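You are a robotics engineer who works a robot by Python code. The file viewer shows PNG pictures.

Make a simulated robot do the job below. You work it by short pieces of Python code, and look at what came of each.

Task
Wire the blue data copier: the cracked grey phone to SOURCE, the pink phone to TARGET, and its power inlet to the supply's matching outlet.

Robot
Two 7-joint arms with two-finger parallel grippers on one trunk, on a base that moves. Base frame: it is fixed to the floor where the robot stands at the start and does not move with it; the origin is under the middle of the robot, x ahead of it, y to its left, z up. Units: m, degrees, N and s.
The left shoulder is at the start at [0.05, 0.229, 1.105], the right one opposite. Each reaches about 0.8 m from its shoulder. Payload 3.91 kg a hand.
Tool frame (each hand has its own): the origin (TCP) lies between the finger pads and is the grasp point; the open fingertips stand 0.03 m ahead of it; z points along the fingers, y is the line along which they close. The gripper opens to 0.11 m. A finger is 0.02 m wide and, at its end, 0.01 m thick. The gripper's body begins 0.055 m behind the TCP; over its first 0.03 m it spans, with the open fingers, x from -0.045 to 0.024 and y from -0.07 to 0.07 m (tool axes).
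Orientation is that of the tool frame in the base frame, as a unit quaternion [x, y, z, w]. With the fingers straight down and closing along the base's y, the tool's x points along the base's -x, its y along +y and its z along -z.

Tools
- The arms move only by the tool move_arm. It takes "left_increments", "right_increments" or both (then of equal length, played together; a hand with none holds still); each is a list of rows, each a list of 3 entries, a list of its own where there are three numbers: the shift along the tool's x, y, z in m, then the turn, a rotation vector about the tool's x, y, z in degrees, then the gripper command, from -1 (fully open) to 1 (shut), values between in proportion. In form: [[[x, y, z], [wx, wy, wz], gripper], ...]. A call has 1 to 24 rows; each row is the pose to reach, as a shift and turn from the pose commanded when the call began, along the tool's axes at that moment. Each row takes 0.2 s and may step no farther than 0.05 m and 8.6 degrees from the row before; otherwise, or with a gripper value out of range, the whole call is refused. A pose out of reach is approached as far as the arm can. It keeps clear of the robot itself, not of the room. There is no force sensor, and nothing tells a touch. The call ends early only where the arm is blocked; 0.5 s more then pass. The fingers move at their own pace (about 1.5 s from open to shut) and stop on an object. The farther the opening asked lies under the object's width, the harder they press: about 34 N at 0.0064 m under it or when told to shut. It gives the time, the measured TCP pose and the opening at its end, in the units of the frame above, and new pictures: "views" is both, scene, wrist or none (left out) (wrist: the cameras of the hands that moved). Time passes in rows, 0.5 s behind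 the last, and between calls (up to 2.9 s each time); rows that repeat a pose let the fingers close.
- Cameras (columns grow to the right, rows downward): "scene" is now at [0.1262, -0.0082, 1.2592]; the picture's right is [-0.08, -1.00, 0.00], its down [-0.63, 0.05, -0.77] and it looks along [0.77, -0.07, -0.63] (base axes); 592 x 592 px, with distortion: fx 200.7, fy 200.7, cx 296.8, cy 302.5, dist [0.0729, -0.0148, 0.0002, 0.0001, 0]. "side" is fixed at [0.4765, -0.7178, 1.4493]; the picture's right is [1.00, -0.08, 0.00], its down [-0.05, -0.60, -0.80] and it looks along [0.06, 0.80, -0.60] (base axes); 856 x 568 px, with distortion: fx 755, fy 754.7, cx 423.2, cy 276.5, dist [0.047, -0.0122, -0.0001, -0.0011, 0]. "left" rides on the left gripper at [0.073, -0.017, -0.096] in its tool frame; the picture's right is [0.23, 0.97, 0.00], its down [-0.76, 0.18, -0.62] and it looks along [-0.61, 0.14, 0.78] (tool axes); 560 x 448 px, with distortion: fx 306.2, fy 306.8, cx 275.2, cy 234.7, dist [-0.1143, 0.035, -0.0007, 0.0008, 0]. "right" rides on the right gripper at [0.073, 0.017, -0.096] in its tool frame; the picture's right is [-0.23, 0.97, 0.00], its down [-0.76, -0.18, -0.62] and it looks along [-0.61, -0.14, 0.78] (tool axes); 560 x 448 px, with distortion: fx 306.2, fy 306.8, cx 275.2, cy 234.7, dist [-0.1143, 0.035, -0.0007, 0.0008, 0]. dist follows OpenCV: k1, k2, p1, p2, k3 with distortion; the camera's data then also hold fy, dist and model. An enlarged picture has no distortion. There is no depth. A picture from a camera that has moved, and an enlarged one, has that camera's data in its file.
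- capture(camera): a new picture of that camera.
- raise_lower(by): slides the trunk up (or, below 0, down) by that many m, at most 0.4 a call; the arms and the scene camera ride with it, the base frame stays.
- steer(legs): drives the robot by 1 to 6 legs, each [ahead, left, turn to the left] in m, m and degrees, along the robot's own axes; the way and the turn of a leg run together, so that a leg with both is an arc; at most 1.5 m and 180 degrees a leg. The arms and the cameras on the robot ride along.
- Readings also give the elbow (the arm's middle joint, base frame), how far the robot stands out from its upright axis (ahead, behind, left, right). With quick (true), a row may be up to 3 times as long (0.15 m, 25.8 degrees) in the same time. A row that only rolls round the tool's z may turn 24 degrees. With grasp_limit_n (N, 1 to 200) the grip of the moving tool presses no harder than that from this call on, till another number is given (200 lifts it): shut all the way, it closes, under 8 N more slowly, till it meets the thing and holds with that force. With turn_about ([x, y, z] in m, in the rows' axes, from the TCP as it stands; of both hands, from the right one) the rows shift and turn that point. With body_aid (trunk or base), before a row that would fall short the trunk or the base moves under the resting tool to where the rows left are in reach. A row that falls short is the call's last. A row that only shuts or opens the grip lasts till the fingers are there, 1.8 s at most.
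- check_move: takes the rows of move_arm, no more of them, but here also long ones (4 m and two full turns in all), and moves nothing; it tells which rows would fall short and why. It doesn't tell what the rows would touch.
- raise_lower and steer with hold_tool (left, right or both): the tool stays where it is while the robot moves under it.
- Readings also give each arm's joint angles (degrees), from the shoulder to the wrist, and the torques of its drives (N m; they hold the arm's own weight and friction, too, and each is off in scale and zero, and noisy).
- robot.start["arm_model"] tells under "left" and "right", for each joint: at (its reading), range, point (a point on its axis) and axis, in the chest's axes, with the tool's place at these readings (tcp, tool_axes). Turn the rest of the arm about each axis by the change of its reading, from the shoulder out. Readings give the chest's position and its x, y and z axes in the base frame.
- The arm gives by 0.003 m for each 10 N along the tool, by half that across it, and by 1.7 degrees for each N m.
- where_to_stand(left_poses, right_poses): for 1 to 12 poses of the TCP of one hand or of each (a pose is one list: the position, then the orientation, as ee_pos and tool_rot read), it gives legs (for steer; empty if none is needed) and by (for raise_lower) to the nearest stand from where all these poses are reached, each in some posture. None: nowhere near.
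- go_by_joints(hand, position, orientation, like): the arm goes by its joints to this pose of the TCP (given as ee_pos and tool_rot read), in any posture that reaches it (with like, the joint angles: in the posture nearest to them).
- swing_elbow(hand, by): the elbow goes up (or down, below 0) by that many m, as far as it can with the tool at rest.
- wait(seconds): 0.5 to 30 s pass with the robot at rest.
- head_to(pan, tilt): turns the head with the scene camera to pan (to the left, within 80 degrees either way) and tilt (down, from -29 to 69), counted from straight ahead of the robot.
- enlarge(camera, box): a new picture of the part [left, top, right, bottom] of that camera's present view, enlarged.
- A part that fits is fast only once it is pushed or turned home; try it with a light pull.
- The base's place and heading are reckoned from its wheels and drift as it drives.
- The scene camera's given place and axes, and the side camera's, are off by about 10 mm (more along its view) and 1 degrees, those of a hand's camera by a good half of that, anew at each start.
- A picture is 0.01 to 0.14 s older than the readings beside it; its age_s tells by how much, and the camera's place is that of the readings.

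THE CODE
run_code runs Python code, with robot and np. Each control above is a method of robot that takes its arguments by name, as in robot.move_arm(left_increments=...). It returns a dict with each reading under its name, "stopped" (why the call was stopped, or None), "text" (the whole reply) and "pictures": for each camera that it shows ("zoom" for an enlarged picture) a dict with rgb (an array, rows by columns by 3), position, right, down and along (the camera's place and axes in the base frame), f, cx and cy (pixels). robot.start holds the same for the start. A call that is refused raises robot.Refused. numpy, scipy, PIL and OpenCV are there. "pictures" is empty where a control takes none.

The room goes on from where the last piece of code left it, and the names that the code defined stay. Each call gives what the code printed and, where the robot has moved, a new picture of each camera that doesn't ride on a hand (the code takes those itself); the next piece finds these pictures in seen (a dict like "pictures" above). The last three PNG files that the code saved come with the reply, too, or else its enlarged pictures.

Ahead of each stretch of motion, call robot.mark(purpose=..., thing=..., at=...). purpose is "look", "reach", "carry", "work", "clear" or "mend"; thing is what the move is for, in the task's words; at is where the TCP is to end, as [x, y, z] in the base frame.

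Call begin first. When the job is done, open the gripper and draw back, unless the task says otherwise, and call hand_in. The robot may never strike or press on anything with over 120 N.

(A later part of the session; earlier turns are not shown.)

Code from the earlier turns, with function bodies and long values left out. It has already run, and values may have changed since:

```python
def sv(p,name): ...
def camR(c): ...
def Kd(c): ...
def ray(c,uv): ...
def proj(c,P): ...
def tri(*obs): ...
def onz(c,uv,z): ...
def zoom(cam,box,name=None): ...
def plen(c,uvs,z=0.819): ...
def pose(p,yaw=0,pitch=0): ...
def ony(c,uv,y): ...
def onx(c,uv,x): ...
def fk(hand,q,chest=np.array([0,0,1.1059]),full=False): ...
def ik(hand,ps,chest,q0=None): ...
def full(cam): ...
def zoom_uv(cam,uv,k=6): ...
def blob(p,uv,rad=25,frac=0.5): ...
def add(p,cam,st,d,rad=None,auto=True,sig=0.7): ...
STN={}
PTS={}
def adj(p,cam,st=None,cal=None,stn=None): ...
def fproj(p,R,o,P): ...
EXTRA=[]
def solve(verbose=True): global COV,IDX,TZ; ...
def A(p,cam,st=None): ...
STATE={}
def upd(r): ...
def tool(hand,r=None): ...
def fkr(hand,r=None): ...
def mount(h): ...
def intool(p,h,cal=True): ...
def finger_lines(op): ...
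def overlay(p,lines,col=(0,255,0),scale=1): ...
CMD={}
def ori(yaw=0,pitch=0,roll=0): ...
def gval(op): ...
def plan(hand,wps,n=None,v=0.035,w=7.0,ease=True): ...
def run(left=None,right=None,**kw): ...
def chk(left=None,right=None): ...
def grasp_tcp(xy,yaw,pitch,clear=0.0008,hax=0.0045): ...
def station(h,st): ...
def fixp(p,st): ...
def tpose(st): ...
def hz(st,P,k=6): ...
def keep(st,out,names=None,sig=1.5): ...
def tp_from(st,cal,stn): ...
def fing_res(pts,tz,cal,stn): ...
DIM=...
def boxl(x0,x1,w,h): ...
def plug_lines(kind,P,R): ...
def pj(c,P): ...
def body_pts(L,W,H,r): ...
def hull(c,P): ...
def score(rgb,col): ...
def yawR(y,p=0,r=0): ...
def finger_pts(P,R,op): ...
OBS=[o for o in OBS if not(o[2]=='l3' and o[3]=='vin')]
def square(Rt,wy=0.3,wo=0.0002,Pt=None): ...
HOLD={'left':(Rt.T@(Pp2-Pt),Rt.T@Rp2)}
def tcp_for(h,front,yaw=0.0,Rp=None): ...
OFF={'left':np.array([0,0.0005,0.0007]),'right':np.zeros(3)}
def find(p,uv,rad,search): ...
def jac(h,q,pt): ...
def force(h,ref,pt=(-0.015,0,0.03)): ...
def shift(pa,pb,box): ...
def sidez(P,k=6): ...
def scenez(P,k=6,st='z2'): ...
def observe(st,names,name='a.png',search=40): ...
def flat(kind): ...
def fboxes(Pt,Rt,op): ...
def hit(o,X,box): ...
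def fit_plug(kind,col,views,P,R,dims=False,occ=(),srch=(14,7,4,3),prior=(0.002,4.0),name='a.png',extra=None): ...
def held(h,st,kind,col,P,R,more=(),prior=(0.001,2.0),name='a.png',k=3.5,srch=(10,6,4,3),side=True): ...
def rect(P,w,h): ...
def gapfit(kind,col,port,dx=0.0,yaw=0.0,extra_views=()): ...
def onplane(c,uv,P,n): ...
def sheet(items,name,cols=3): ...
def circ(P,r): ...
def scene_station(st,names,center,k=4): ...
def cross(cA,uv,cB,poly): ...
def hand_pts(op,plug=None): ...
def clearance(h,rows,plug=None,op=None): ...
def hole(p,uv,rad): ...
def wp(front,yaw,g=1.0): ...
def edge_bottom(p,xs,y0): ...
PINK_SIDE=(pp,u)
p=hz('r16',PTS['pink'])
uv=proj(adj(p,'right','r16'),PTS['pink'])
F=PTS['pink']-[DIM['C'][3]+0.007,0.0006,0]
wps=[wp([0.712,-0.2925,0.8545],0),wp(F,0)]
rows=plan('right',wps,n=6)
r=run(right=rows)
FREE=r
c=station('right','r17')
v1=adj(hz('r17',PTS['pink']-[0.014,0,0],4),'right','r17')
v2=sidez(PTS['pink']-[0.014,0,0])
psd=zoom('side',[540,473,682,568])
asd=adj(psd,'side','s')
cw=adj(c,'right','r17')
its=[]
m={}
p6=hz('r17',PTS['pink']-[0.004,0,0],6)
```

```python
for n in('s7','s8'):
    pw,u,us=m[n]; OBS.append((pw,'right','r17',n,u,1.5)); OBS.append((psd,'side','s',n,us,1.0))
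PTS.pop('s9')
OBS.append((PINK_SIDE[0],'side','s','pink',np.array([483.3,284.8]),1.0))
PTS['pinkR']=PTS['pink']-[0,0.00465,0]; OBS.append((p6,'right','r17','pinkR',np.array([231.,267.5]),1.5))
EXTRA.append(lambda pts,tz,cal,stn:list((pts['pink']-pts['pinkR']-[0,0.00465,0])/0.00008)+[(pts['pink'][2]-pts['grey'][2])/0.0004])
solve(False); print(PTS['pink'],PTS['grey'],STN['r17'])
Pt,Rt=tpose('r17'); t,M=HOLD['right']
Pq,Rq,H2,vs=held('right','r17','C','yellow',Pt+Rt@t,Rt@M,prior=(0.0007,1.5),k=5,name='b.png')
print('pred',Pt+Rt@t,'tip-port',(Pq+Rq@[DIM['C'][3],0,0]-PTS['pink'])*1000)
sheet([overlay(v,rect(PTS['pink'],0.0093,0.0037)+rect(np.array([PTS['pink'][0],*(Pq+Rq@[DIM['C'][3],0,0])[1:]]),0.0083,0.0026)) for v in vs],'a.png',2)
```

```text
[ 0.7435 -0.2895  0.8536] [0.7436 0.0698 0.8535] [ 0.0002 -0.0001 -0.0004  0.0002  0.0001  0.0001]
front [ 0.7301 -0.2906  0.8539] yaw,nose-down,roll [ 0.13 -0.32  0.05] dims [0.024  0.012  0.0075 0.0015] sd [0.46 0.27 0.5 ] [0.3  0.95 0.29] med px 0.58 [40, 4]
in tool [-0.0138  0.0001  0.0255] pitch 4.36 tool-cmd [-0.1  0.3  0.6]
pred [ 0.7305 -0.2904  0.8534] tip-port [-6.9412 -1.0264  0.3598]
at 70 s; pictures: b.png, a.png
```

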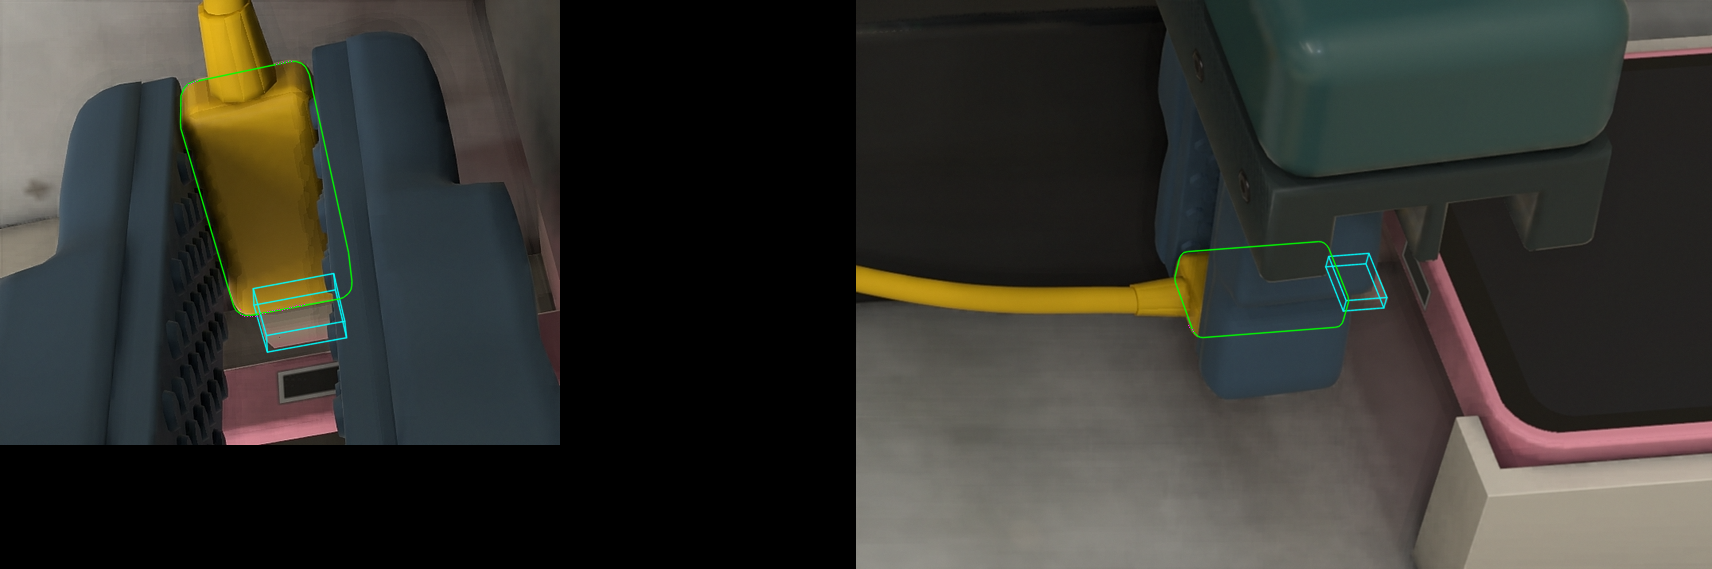

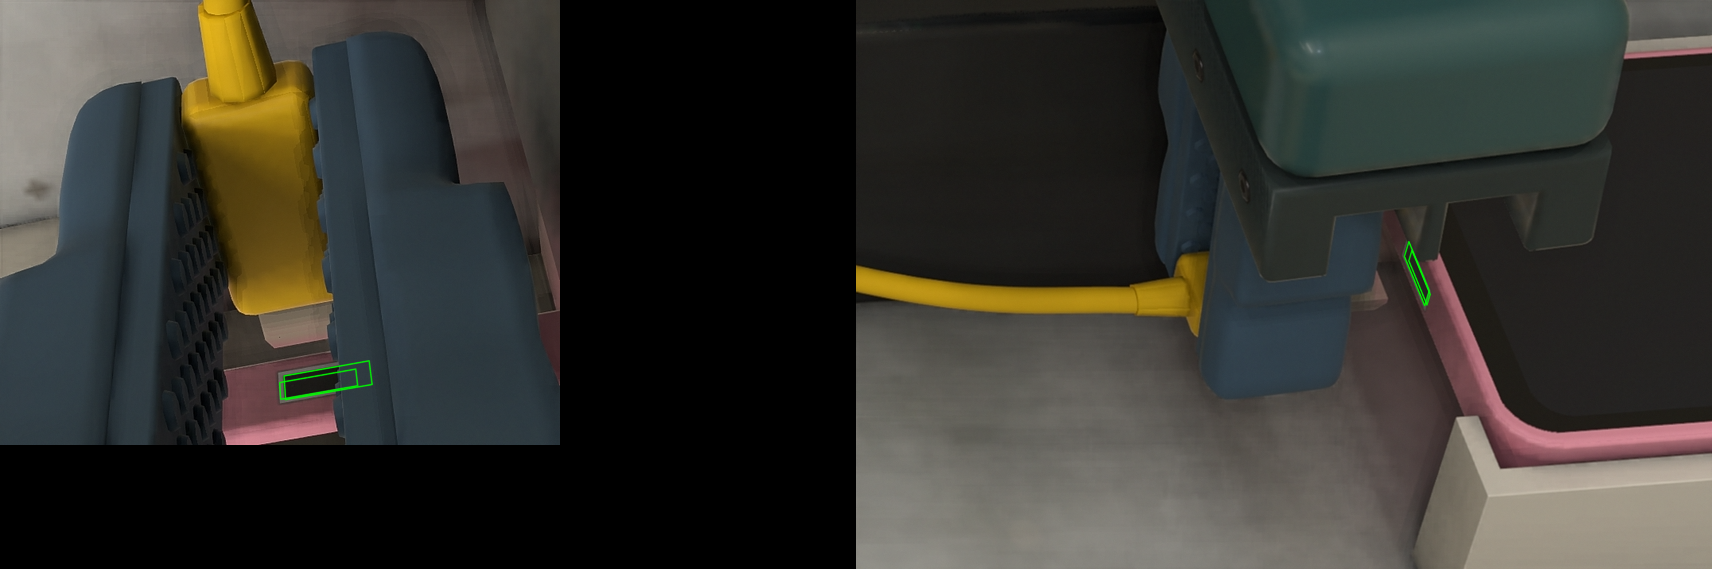

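```python
P0,R0_,_=CMD['right']; PRE=P0.copy()
a=P0+[0.0045,0.0009,0.0]; b=P0+[0.0190,0.0009,0.0001]
box=[590,460,732,555]; pb=zoom('side',box)
robot.mark(purpose='work',thing="push the yellow USB-C plug into the pink phone",at=list(map(float,b)))
r=run(right=plan('right',[(a,R0_,1.0),(b,R0_,1.0)],n=7)); print('F',force('right',FREE))
p2=zoom('side',box); sc=p2['f']/0.78/1000
print('phone shift mm',shift(pb,p2,(640,400,850,452))[0]/sc,'plug',)
c=station('right','r18'); pw2=hz('r18',PTS['pink']-[0.008,0,0],4)
sheet([p2,pw2],'b.png',2)
```

```text
right cmd [ 0.7334 -0.2902  0.8777] err mm [-6.7  0.2  1.6] deg [-0.11  0.91  0.12] open 0.0112 
  q [85.5, 34.6, -91.2, 58.0, -92.6, 81.7, -156.4] tau [12.7, -1.07, 6.43, 0.01, -0.81, -2.02, -0.13] elbow [0.4335, -0.3922, 1.0953]
F [ 9.6  0.5 -1.6]
phone shift mm [-0.2642 -0.0009] plug
r18 read-cmd [-6.7  0.2  1.6] fk-cmd [-5.3  1.6  1.2] cam-cmd [-4.3 -0.3 -1.4] rot [-0.06  0.88  0.13]
at 72 s; pictures: scene, side, b.png
```

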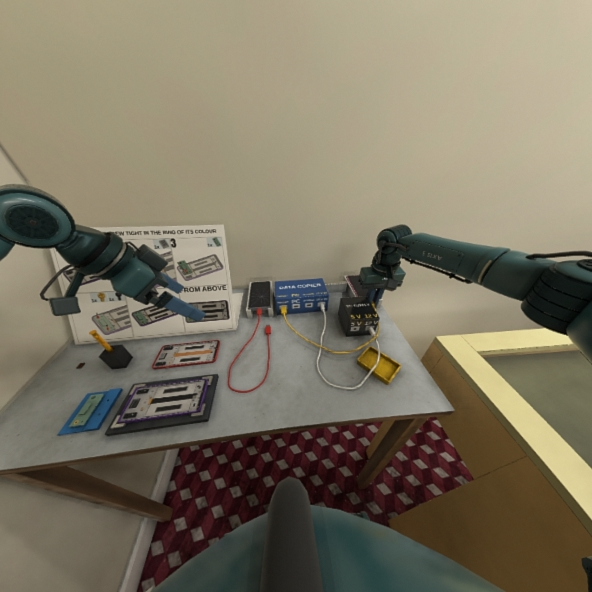

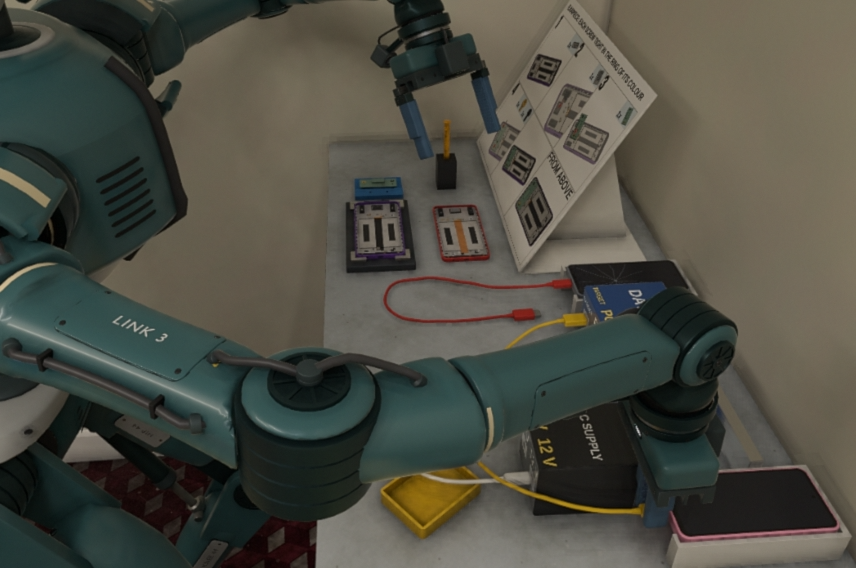

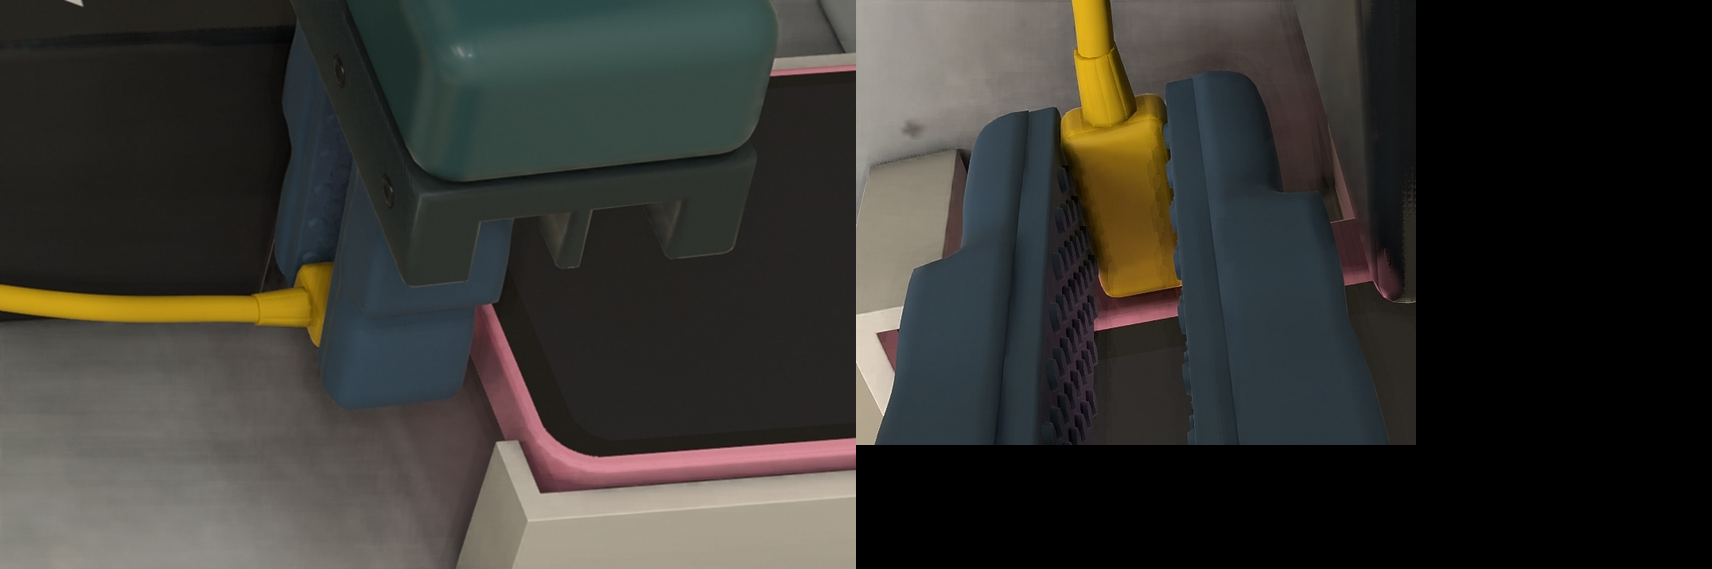

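```python
P0,R0_,_=CMD['right']
PL=(240,280,322,340); PH=(520,400,700,462)
print('from pre: plug mm',shift(pb,pb,PL)[0]/sc,'phone',shift(pb,p2,PH)[0]/sc)
r=run(right=plan('right',[(P0+[0.0038,0,0.0002],R0_,1.0)],n=2)); print('F',force('right',FREE))
p3=zoom('side',box); print('plug mm',shift(p2,p3,PL)[0]/sc,'phone',shift(p2,p3,PH)[0]/sc)
pw3=hz('r18',PTS['pink']-[0.008,0,0],4)
sheet([p3,pw3],'b.png',2)
```

```text
from pre: plug mm [0. 0.] phone [ 0.165  -0.0414]
right cmd [ 0.7372 -0.2902  0.8779] err mm [-10.1   0.1   1.7] deg [-0.12  1.48  0.24] open 0.0112 
  q [85.4, 33.8, -91.2, 56.3, -92.2, 82.3, -157.4] tau [14.22, -1.08, 7.51, -0.74, -1.63, -3.59, -0.15] elbow [0.4369, -0.3847, 1.095]
F [17.7 -0.2 -2.2]
plug mm [ 0.1699 -0.1619] phone [0.0047 0.0003]
at 73 s; pictures: scene, side, b.png
```

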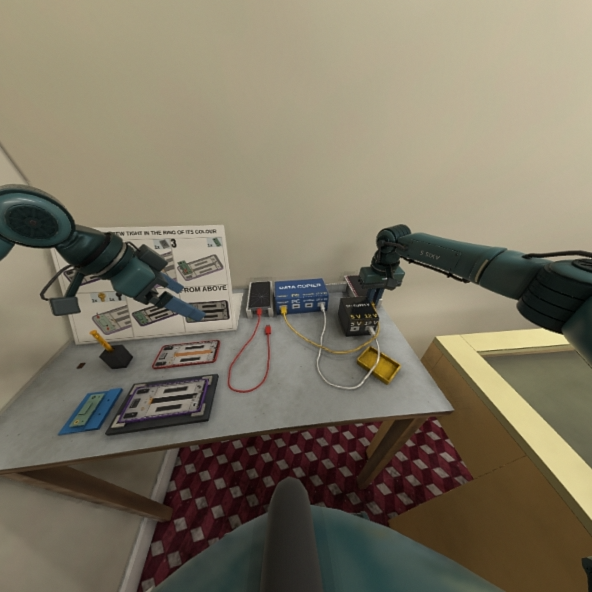

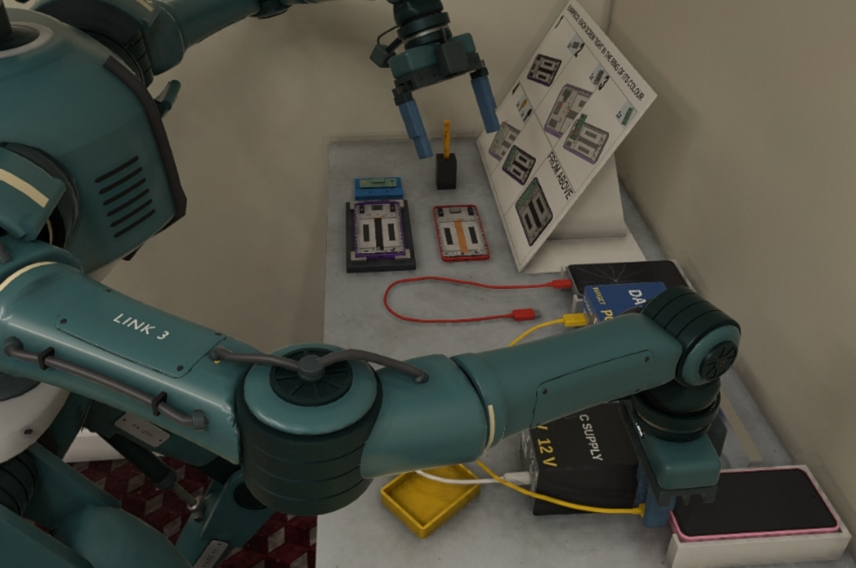

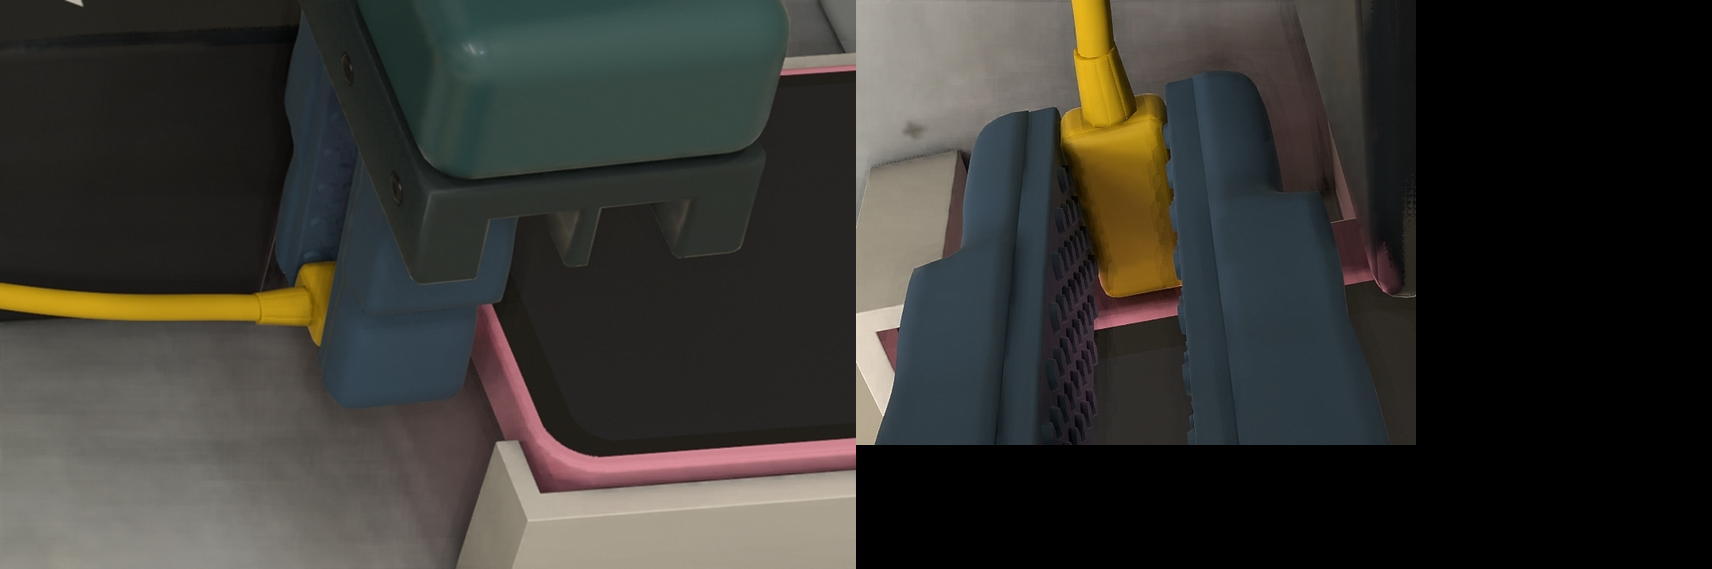

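```python
P0,R0_,_=CMD['right']; T=np.array([0.7250,P0[1],P0[2]-0.0003])
robot.mark(purpose='work',thing="light pull on the yellow plug in the pink phone",at=list(map(float,T)))
r=run(right=plan('right',[(T,R0_,1.0)],n=3)); print('F',force('right',FREE))
p4=zoom('side',box); print('plug mm',shift(p2,p4,PL)[0]/sc,'phone',shift(p2,p4,PH)[0]/sc)
pw4=hz('r18',PTS['pink']-[0.008,0,0],4)
sheet([p4,pw4],'b.png',2)
p=scene_station('z5',['pc','source','s3','s1','s2'],[0.68,0.0,TZ+0.01],6); solve(False)
cl=station('left','l14'); o=observe('l14',['pc','source','s1','s3','s2'],name=None,search=12); keep('l14',o,sig=1.0); solve(False)
pa=[0.678,0.04,TZ+0.0045]; va=sidez(pa); g0=onz(va,(470,288),TZ+0.0045); print(g0)
Pra,Rra,_=fit_plug('A','red',[va,adj(p,'scene','z5'),adj(hz('l14',pa,6),'left','l14')],[0.689,0.039,TZ+0.0045],yawR(0),srch=(30,20,12,7,4,3),prior=(0.005,12),name='a.png')
```

```text
right cmd [ 0.725  -0.2902  0.8776] err mm [3.2 1.  1.1] deg [-0.   -0.35  0.13] open 0.0112 
  q [85.4, 36.2, -91.1, 61.0, -93.4, 80.5, -155.0] tau [10.05, 0.17, 4.46, 1.02, 0.32, 0.4, -0.15] elbow [0.43, -0.3981, 1.0953]
F [-2.6  0.4 -1.2]
plug mm [-0.7997  0.4103] phone [-0.7131 -0.1162]
pc [-0.6 -0.3] 194
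source [-0.8 -0.2] 193
s3 [-0.5  0.4] 48
s1 [-0.6 -0. ] 28
s2 [4.7 5.9] 229
l14 read-cmd [-2.2 -0.1 -2. ] fk-cmd [-0.7 -0.3 -0.4] cam-cmd [ 0.  -1.   0.3] rot [ 0.14 -0.1   0.24]
pc pred-found mm [0.87 0.69] 596
source pred-found mm [0.67 0.71] 484
s1 pred-found mm [0.67 0.53] 79
s3 pred-found mm [0.43 0.58] 144
s2 pred-found mm [0.63 0.47] 99
[0.6862 0.0388 0.8242]
front [0.6902 0.0451 0.8239] yaw,nose-down,roll [ 0.38  0.29 -2.6 ] dims [0.027  0.0155 0.009  0.0015] sd [0.08 0.2  0.18] [0.9  0.48 0.47] med px 0.71 [133, 57, 108]
at 74 s; pictures: scene, side, b.png, a.png
```

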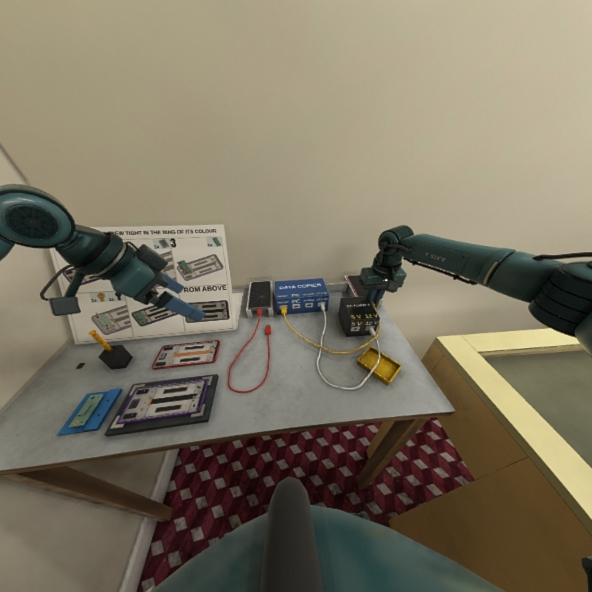

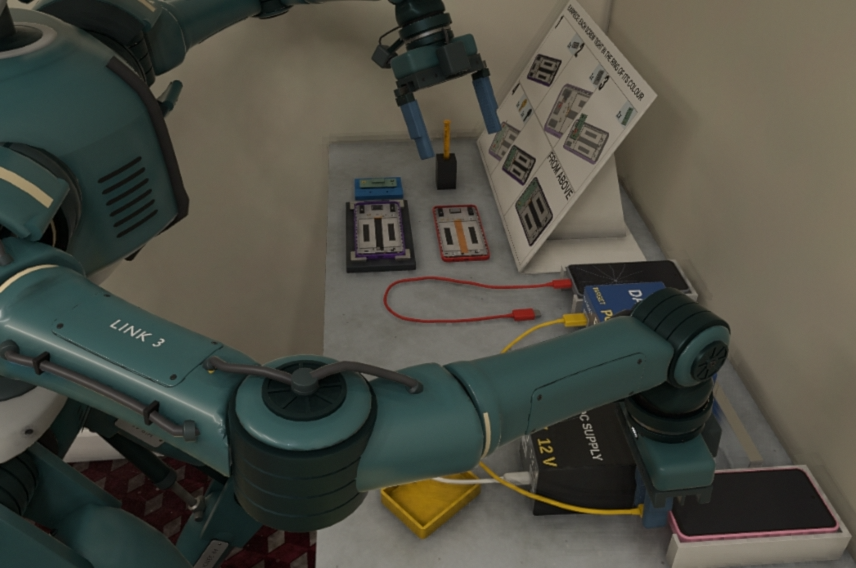

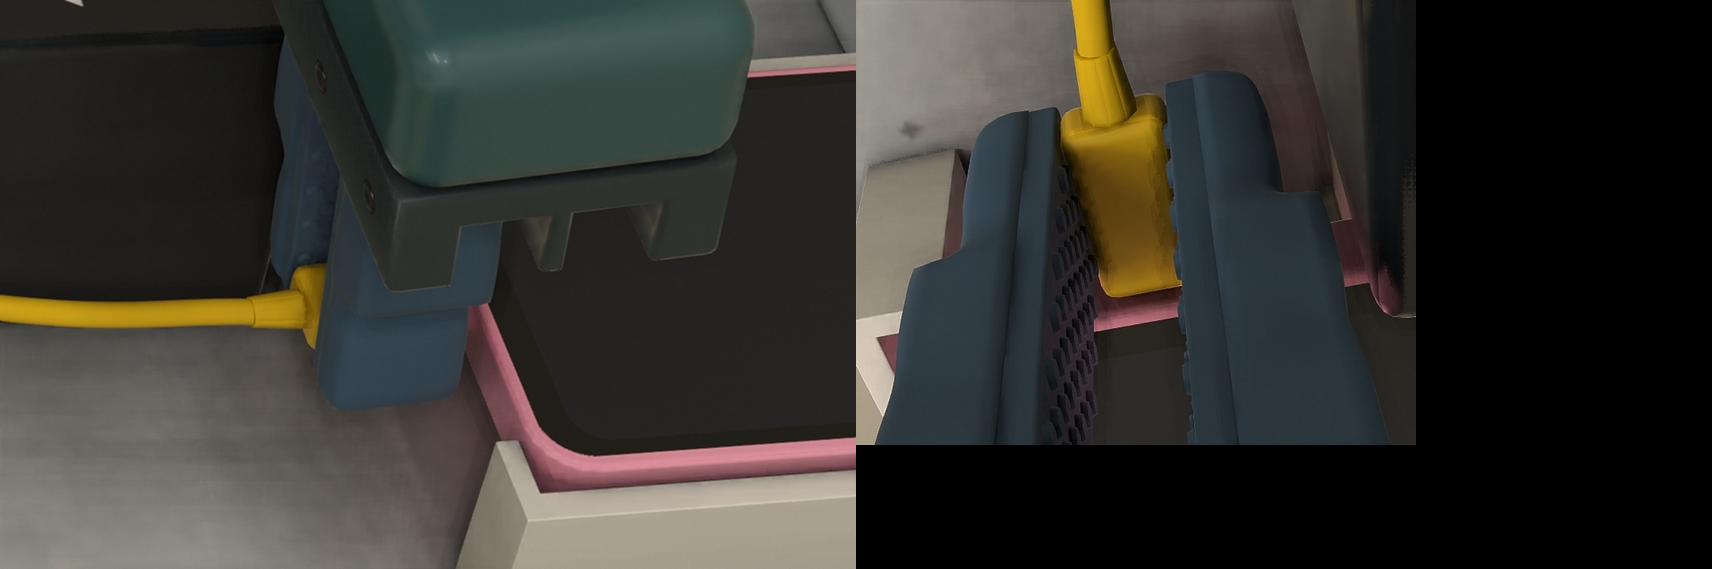

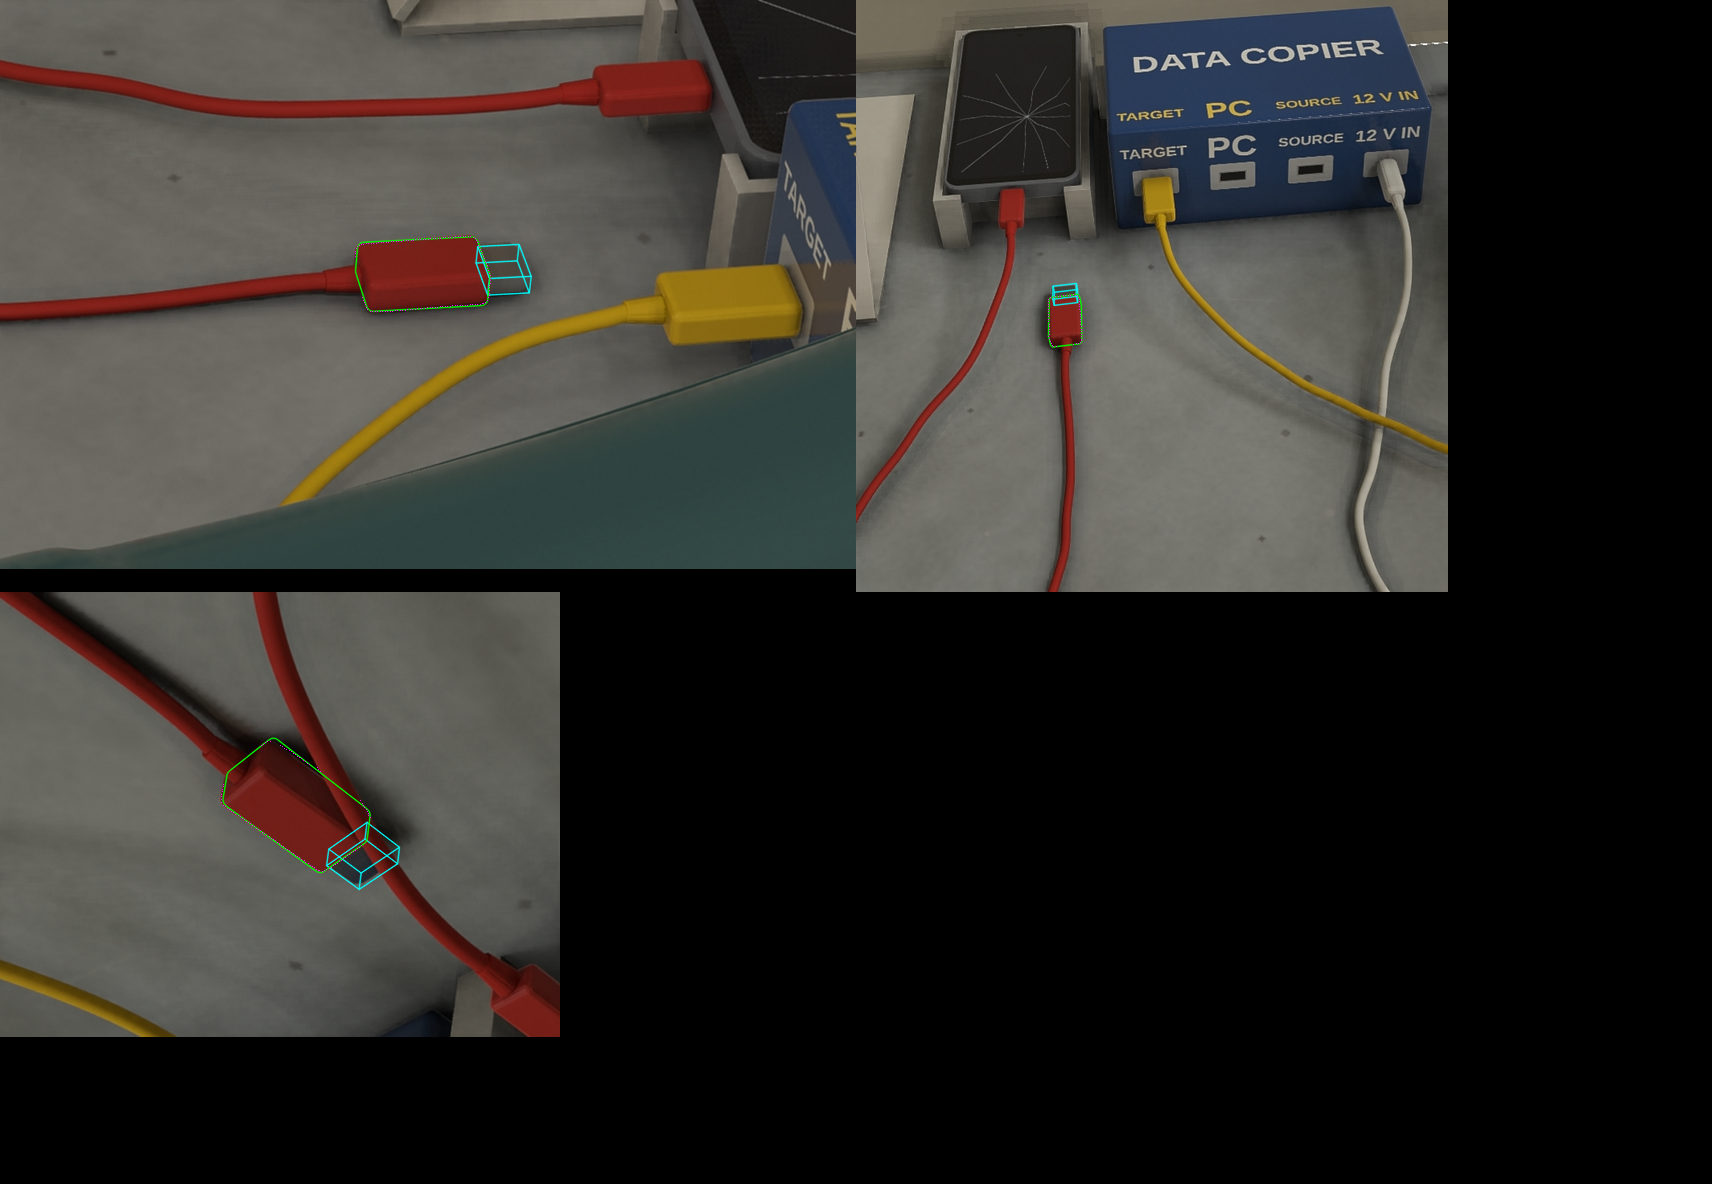

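```python
P0,R0_,_=CMD['right']
robot.mark(purpose='clear',thing="yellow plug in the pink phone",at=list(map(float,P0+[0,0,0.045])))
rel=list(map(float,R0_.inv().apply([0.0028,0,0])))
rel2=list(map(float,R0_.inv().apply([0.0028,-0.0005,0])))
r=run(right=[[rel,[0,0,0],1.0],[rel,[0,0,0],gval(0.016)]])
OFF['right']=np.array([-0.0009,0.0005,0.0014])
xy=(Pra+Rra@[-0.0155,-0.0003,0])[:2]
G,RG=grasp_tcp(xy,0.4,8,clear=0.0007,hax=0.0045); G=G-OFF['right']; print(G)
P0,R0_,_=CMD['right']; g=gval(0.0235); g0=gval(0.016)
rows=plan('right',[(P0+[-0.001,-0.0006,0.018],R0_,g0),(P0+[-0.004,-0.002,0.040],R0_,g0),(np.array([0.714,-0.262,0.934]),ori(0,5),g0),(np.array([0.69,-0.11,0.935]),RG,g),(G+[0,-0.012,0.05],RG,g),(G+[0,-0.001,0.02],RG,g),(G,RG,g)],v=0.028)
print(len(rows)); clearance('right',rows); chk(right=rows)
robot.mark(purpose='reach',thing="red cable's USB-A plug",at=list(map(float,G)))
r=run(right=rows)
c=station('right','r19'); sv(c,'c.png')
o1=observe('r19',['s3','s1','s2','s6'],name='b.png',search=30)
sheet([hz('r19',Pra+Rra@[-0.012,0,0],3),sidez(Pra),sidez(PTS['pink']-[0.01,0,0])],'a.png')
```

```text
right cmd [ 0.7278 -0.2902  0.8776] err mm [0.4 0.6 1.5] deg [0.11 0.22 0.25] open 0.0165 
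  q [85.3, 35.5, -91.1, 59.6, -93.0, 80.9, -155.7] tau [11.58, 0.39, 4.98, 1.04, -0.04, 0.01, -0.06] elbow [0.4351, -0.3965, 1.0962]
[0.6718 0.0441 0.8501]
19
clearance {'supply': (0.0011, 0), 'copier': (0.0377, 7), 'pinkcr': (0.0, 0), 'tray': (0.1116, 0), 'wplug': (0.0842, 6)}
every row is in reach
right cmd [0.6718 0.0441 0.8501] err mm [0.6 2.2 2. ] deg [-0.15  0.2   0.16] open 0.0232 
  q [83.6, -1.9, -95.4, 57.2, -99.6, 78.3, -119.9] tau [11.35, -0.54, 4.88, 1.16, -0.14, -0.12, -0.08] elbow [0.4796, -0.1994, 1.0771]
r19 read-cmd [0.6 2.2 2. ] fk-cmd [-0.6  1.4 -0.3] cam-cmd [ 0.1  1.3 -0.2] rot [-0.14  0.13  0.18]
s3 pred-found mm [ 3.3 -0.3] 2397
s1 pred-found mm [1.71 0.38] 4243
s2 pred-found mm [-1.64  2.13] 5512
s6 pred-found mm [-0.52 -0.44] 824
at 78 s; pictures: scene, side, c.png, b.png, a.png
```

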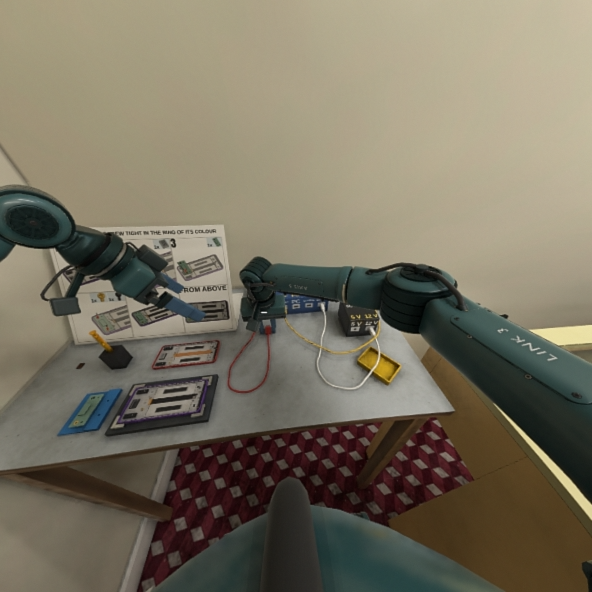

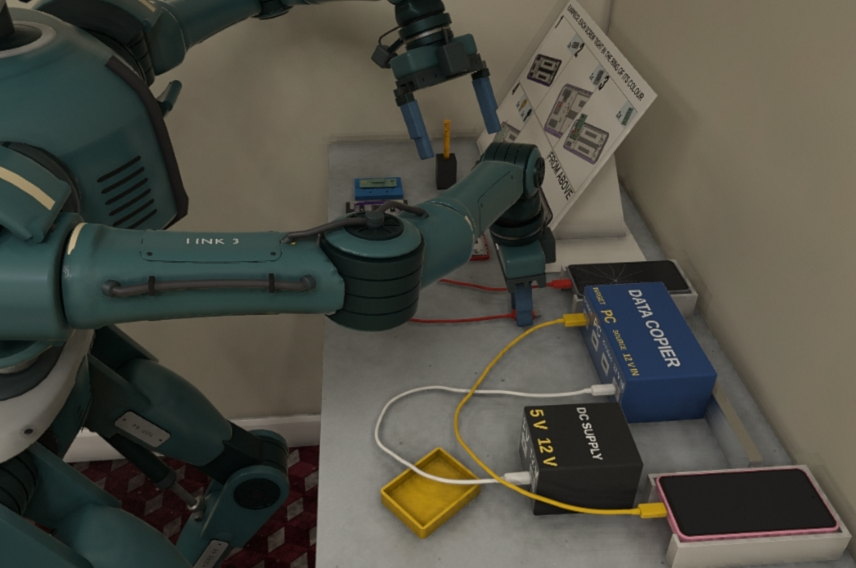

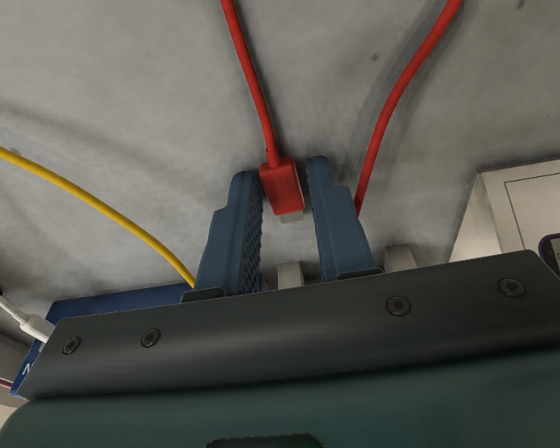

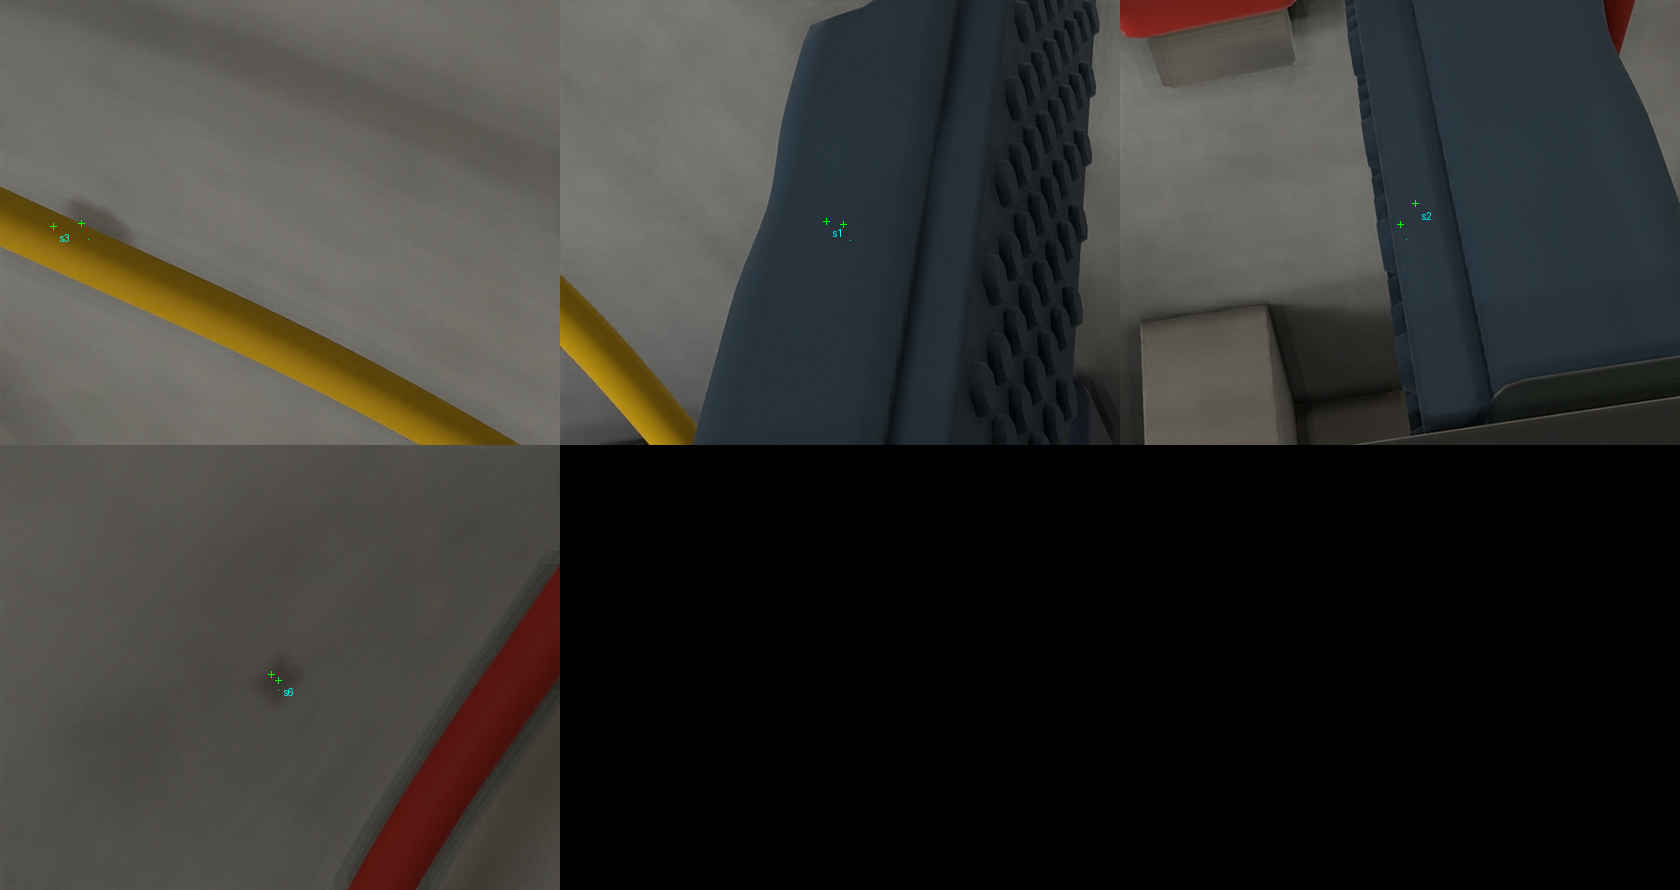

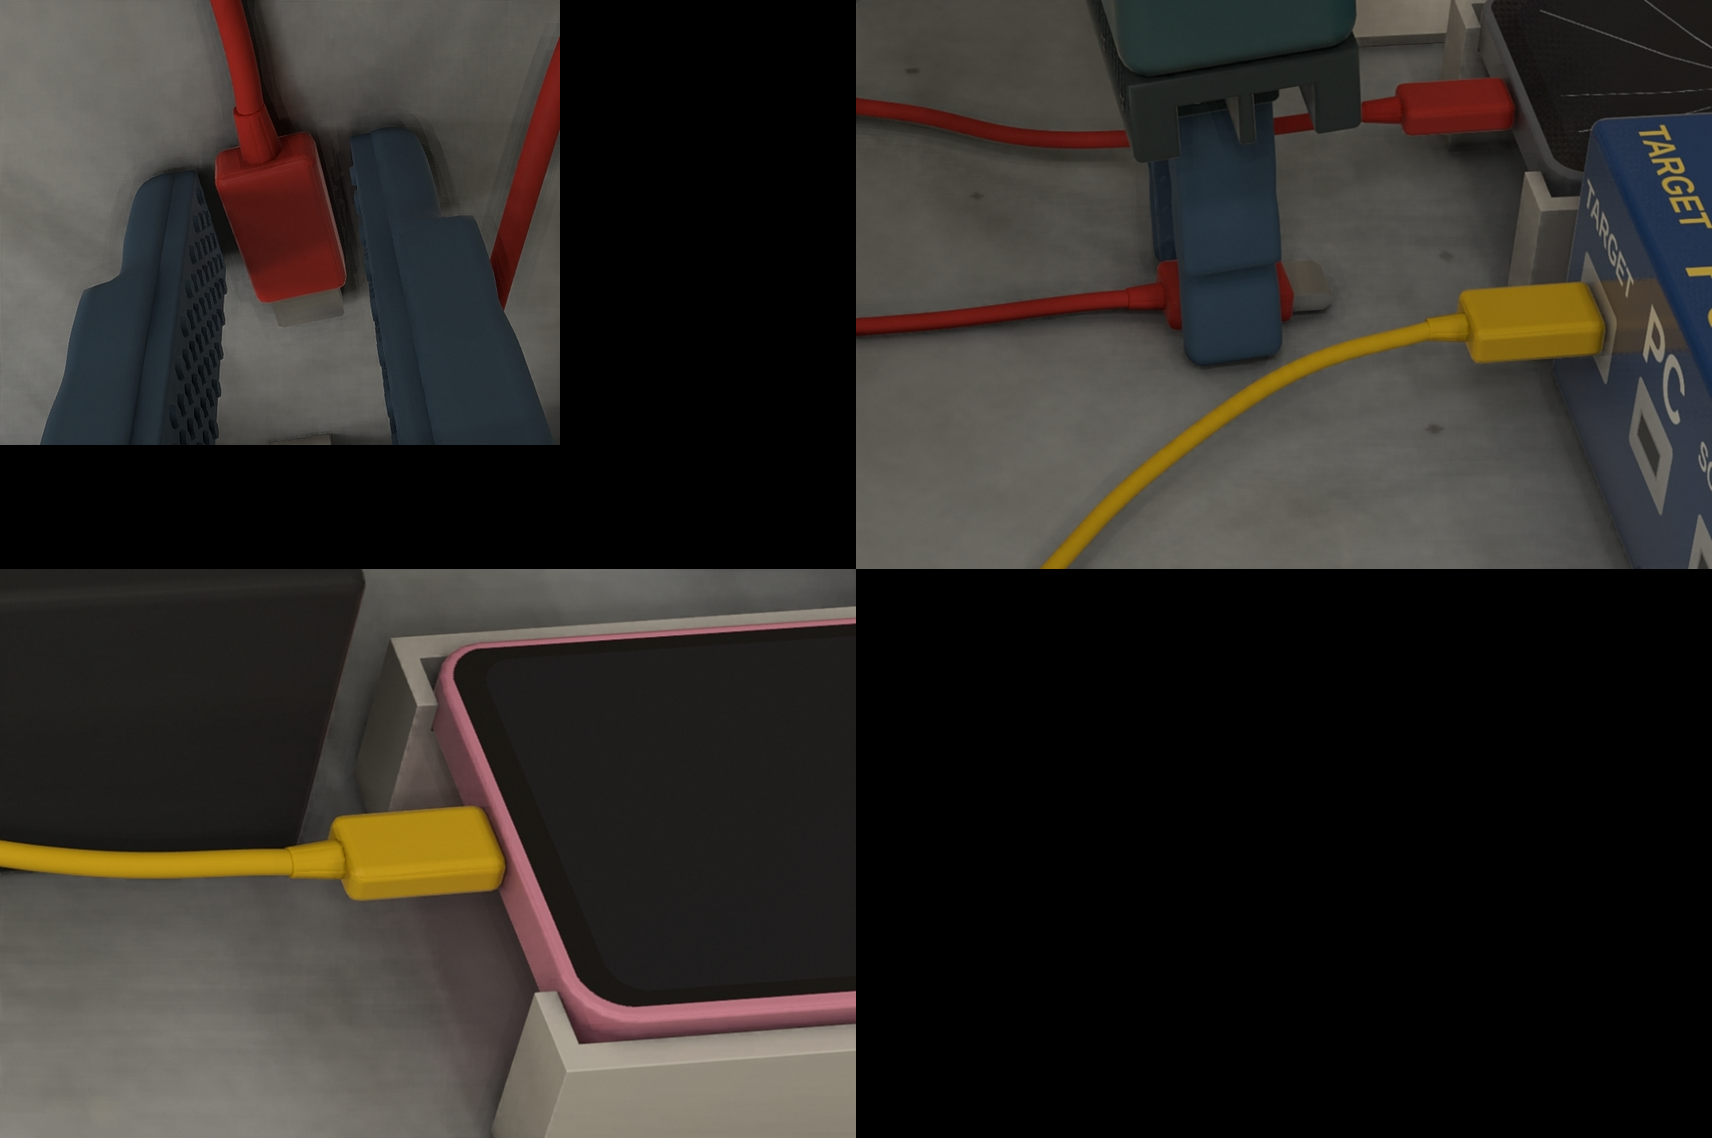

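```python
r=run(right=[[[0,0,0],[0,0,0],1.0]])
c=station('right','r20')
o1=observe('r20',['s6'],name=None,search=30); keep('r20',o1); solve(False)
Pq,Rq,HOLD['right'],vs=held('right','r20','A','red',Pra,yawR(0.4),name='a.png')
assert abs(STATE['right_opening']-0.0151)<0.001 and abs(HOLD['right'][0][0]+0.015)<0.002
OFF['right']=np.array([0.0,0.001,0.0008])
F=PTS['source']-[DIM['A'][3]+0.008,0,0]
wps=[wp([0.692,0.040,0.848],0.4),wp([0.700,0.005,0.876],0),wp([0.712,-0.055,0.876],0),wp([0.721,-0.085,0.861],0),wp(F,0)]
rows=plan('right',wps,v=0.017); print(len(rows))
clearance('right',rows,('A',HOLD['right']),0.0152); chk(right=rows)
robot.mark(purpose='carry',thing="red cable's USB-A plug to SOURCE",at=list(map(float,wps[-1][0])))
r=run(right=rows); FREE=r
c=station('right','r21'); sv(c,'c.png')
o1=observe('r21',['pc','s1','s2','s3'],name='b.png',search=30)
```

```text
right cmd [0.6718 0.0441 0.8501] err mm [0.6 2.2 2.2] deg [-0.15  0.09  0.16] open 0.0145 
  q [83.6, -1.9, -95.4, 57.3, -99.6, 78.3, -119.8] tau [11.09, -1.04, 4.82, 1.05, -0.04, -0.07, -0.11] elbow [0.4796, -0.1994, 1.0771]
r20 read-cmd [0.6 2.2 2.2] fk-cmd [-1.1  1.8 -0.2] cam-cmd [0.  1.3 0. ] rot [-0.13  0.08  0.18]
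s6 pred-found mm [-0.67 -0.12] 940
front [0.6903 0.0459 0.8236] yaw,nose-down,roll [ 1.2   1.28 -0.12] dims [0.027  0.0155 0.009  0.0015] sd [0.1  0.16 0.16] [0.29 0.54 0.44] med px 0.39 [71, 38]
in tool [-0.0149  0.0003  0.0293] pitch 9.19 tool-cmd [-0.3  1.3  0.5]
13
clearance {'supply': (0.0472, 12), 'copier': (0.0087, 12), 'pinkcr': (0.1232, 12), 'tray': (0.1312, 12), 'wplug': (0.1165, 12)}
every row is in reach
right cmd [ 0.7066 -0.0893  0.8794] err mm [ 0.2 -1.1 -2. ] deg [0.06 0.24 0.06] open 0.0145 
  q [86.5, 17.6, -93.9, 67.4, -98.1, 78.4, -128.4] tau [11.52, -0.51, 5.38, 0.89, -0.18, -0.12, -0.05] elbow [0.4724, -0.3056, 1.0977]
r21 read-cmd [ 0.2 -1.1 -2. ] fk-cmd [ 1.3 -0.1 -1.9] cam-cmd [ 1.3 -0.  -1.5] rot [0.12 0.23 0.  ]
pc pred-found mm [0.96 1.4 ] 7016
s1 pred-found mm [1.22 1.28] 693
s2 not in view
s3 not in view
at 82 s; pictures: scene, side, a.png, c.png, b.png
```

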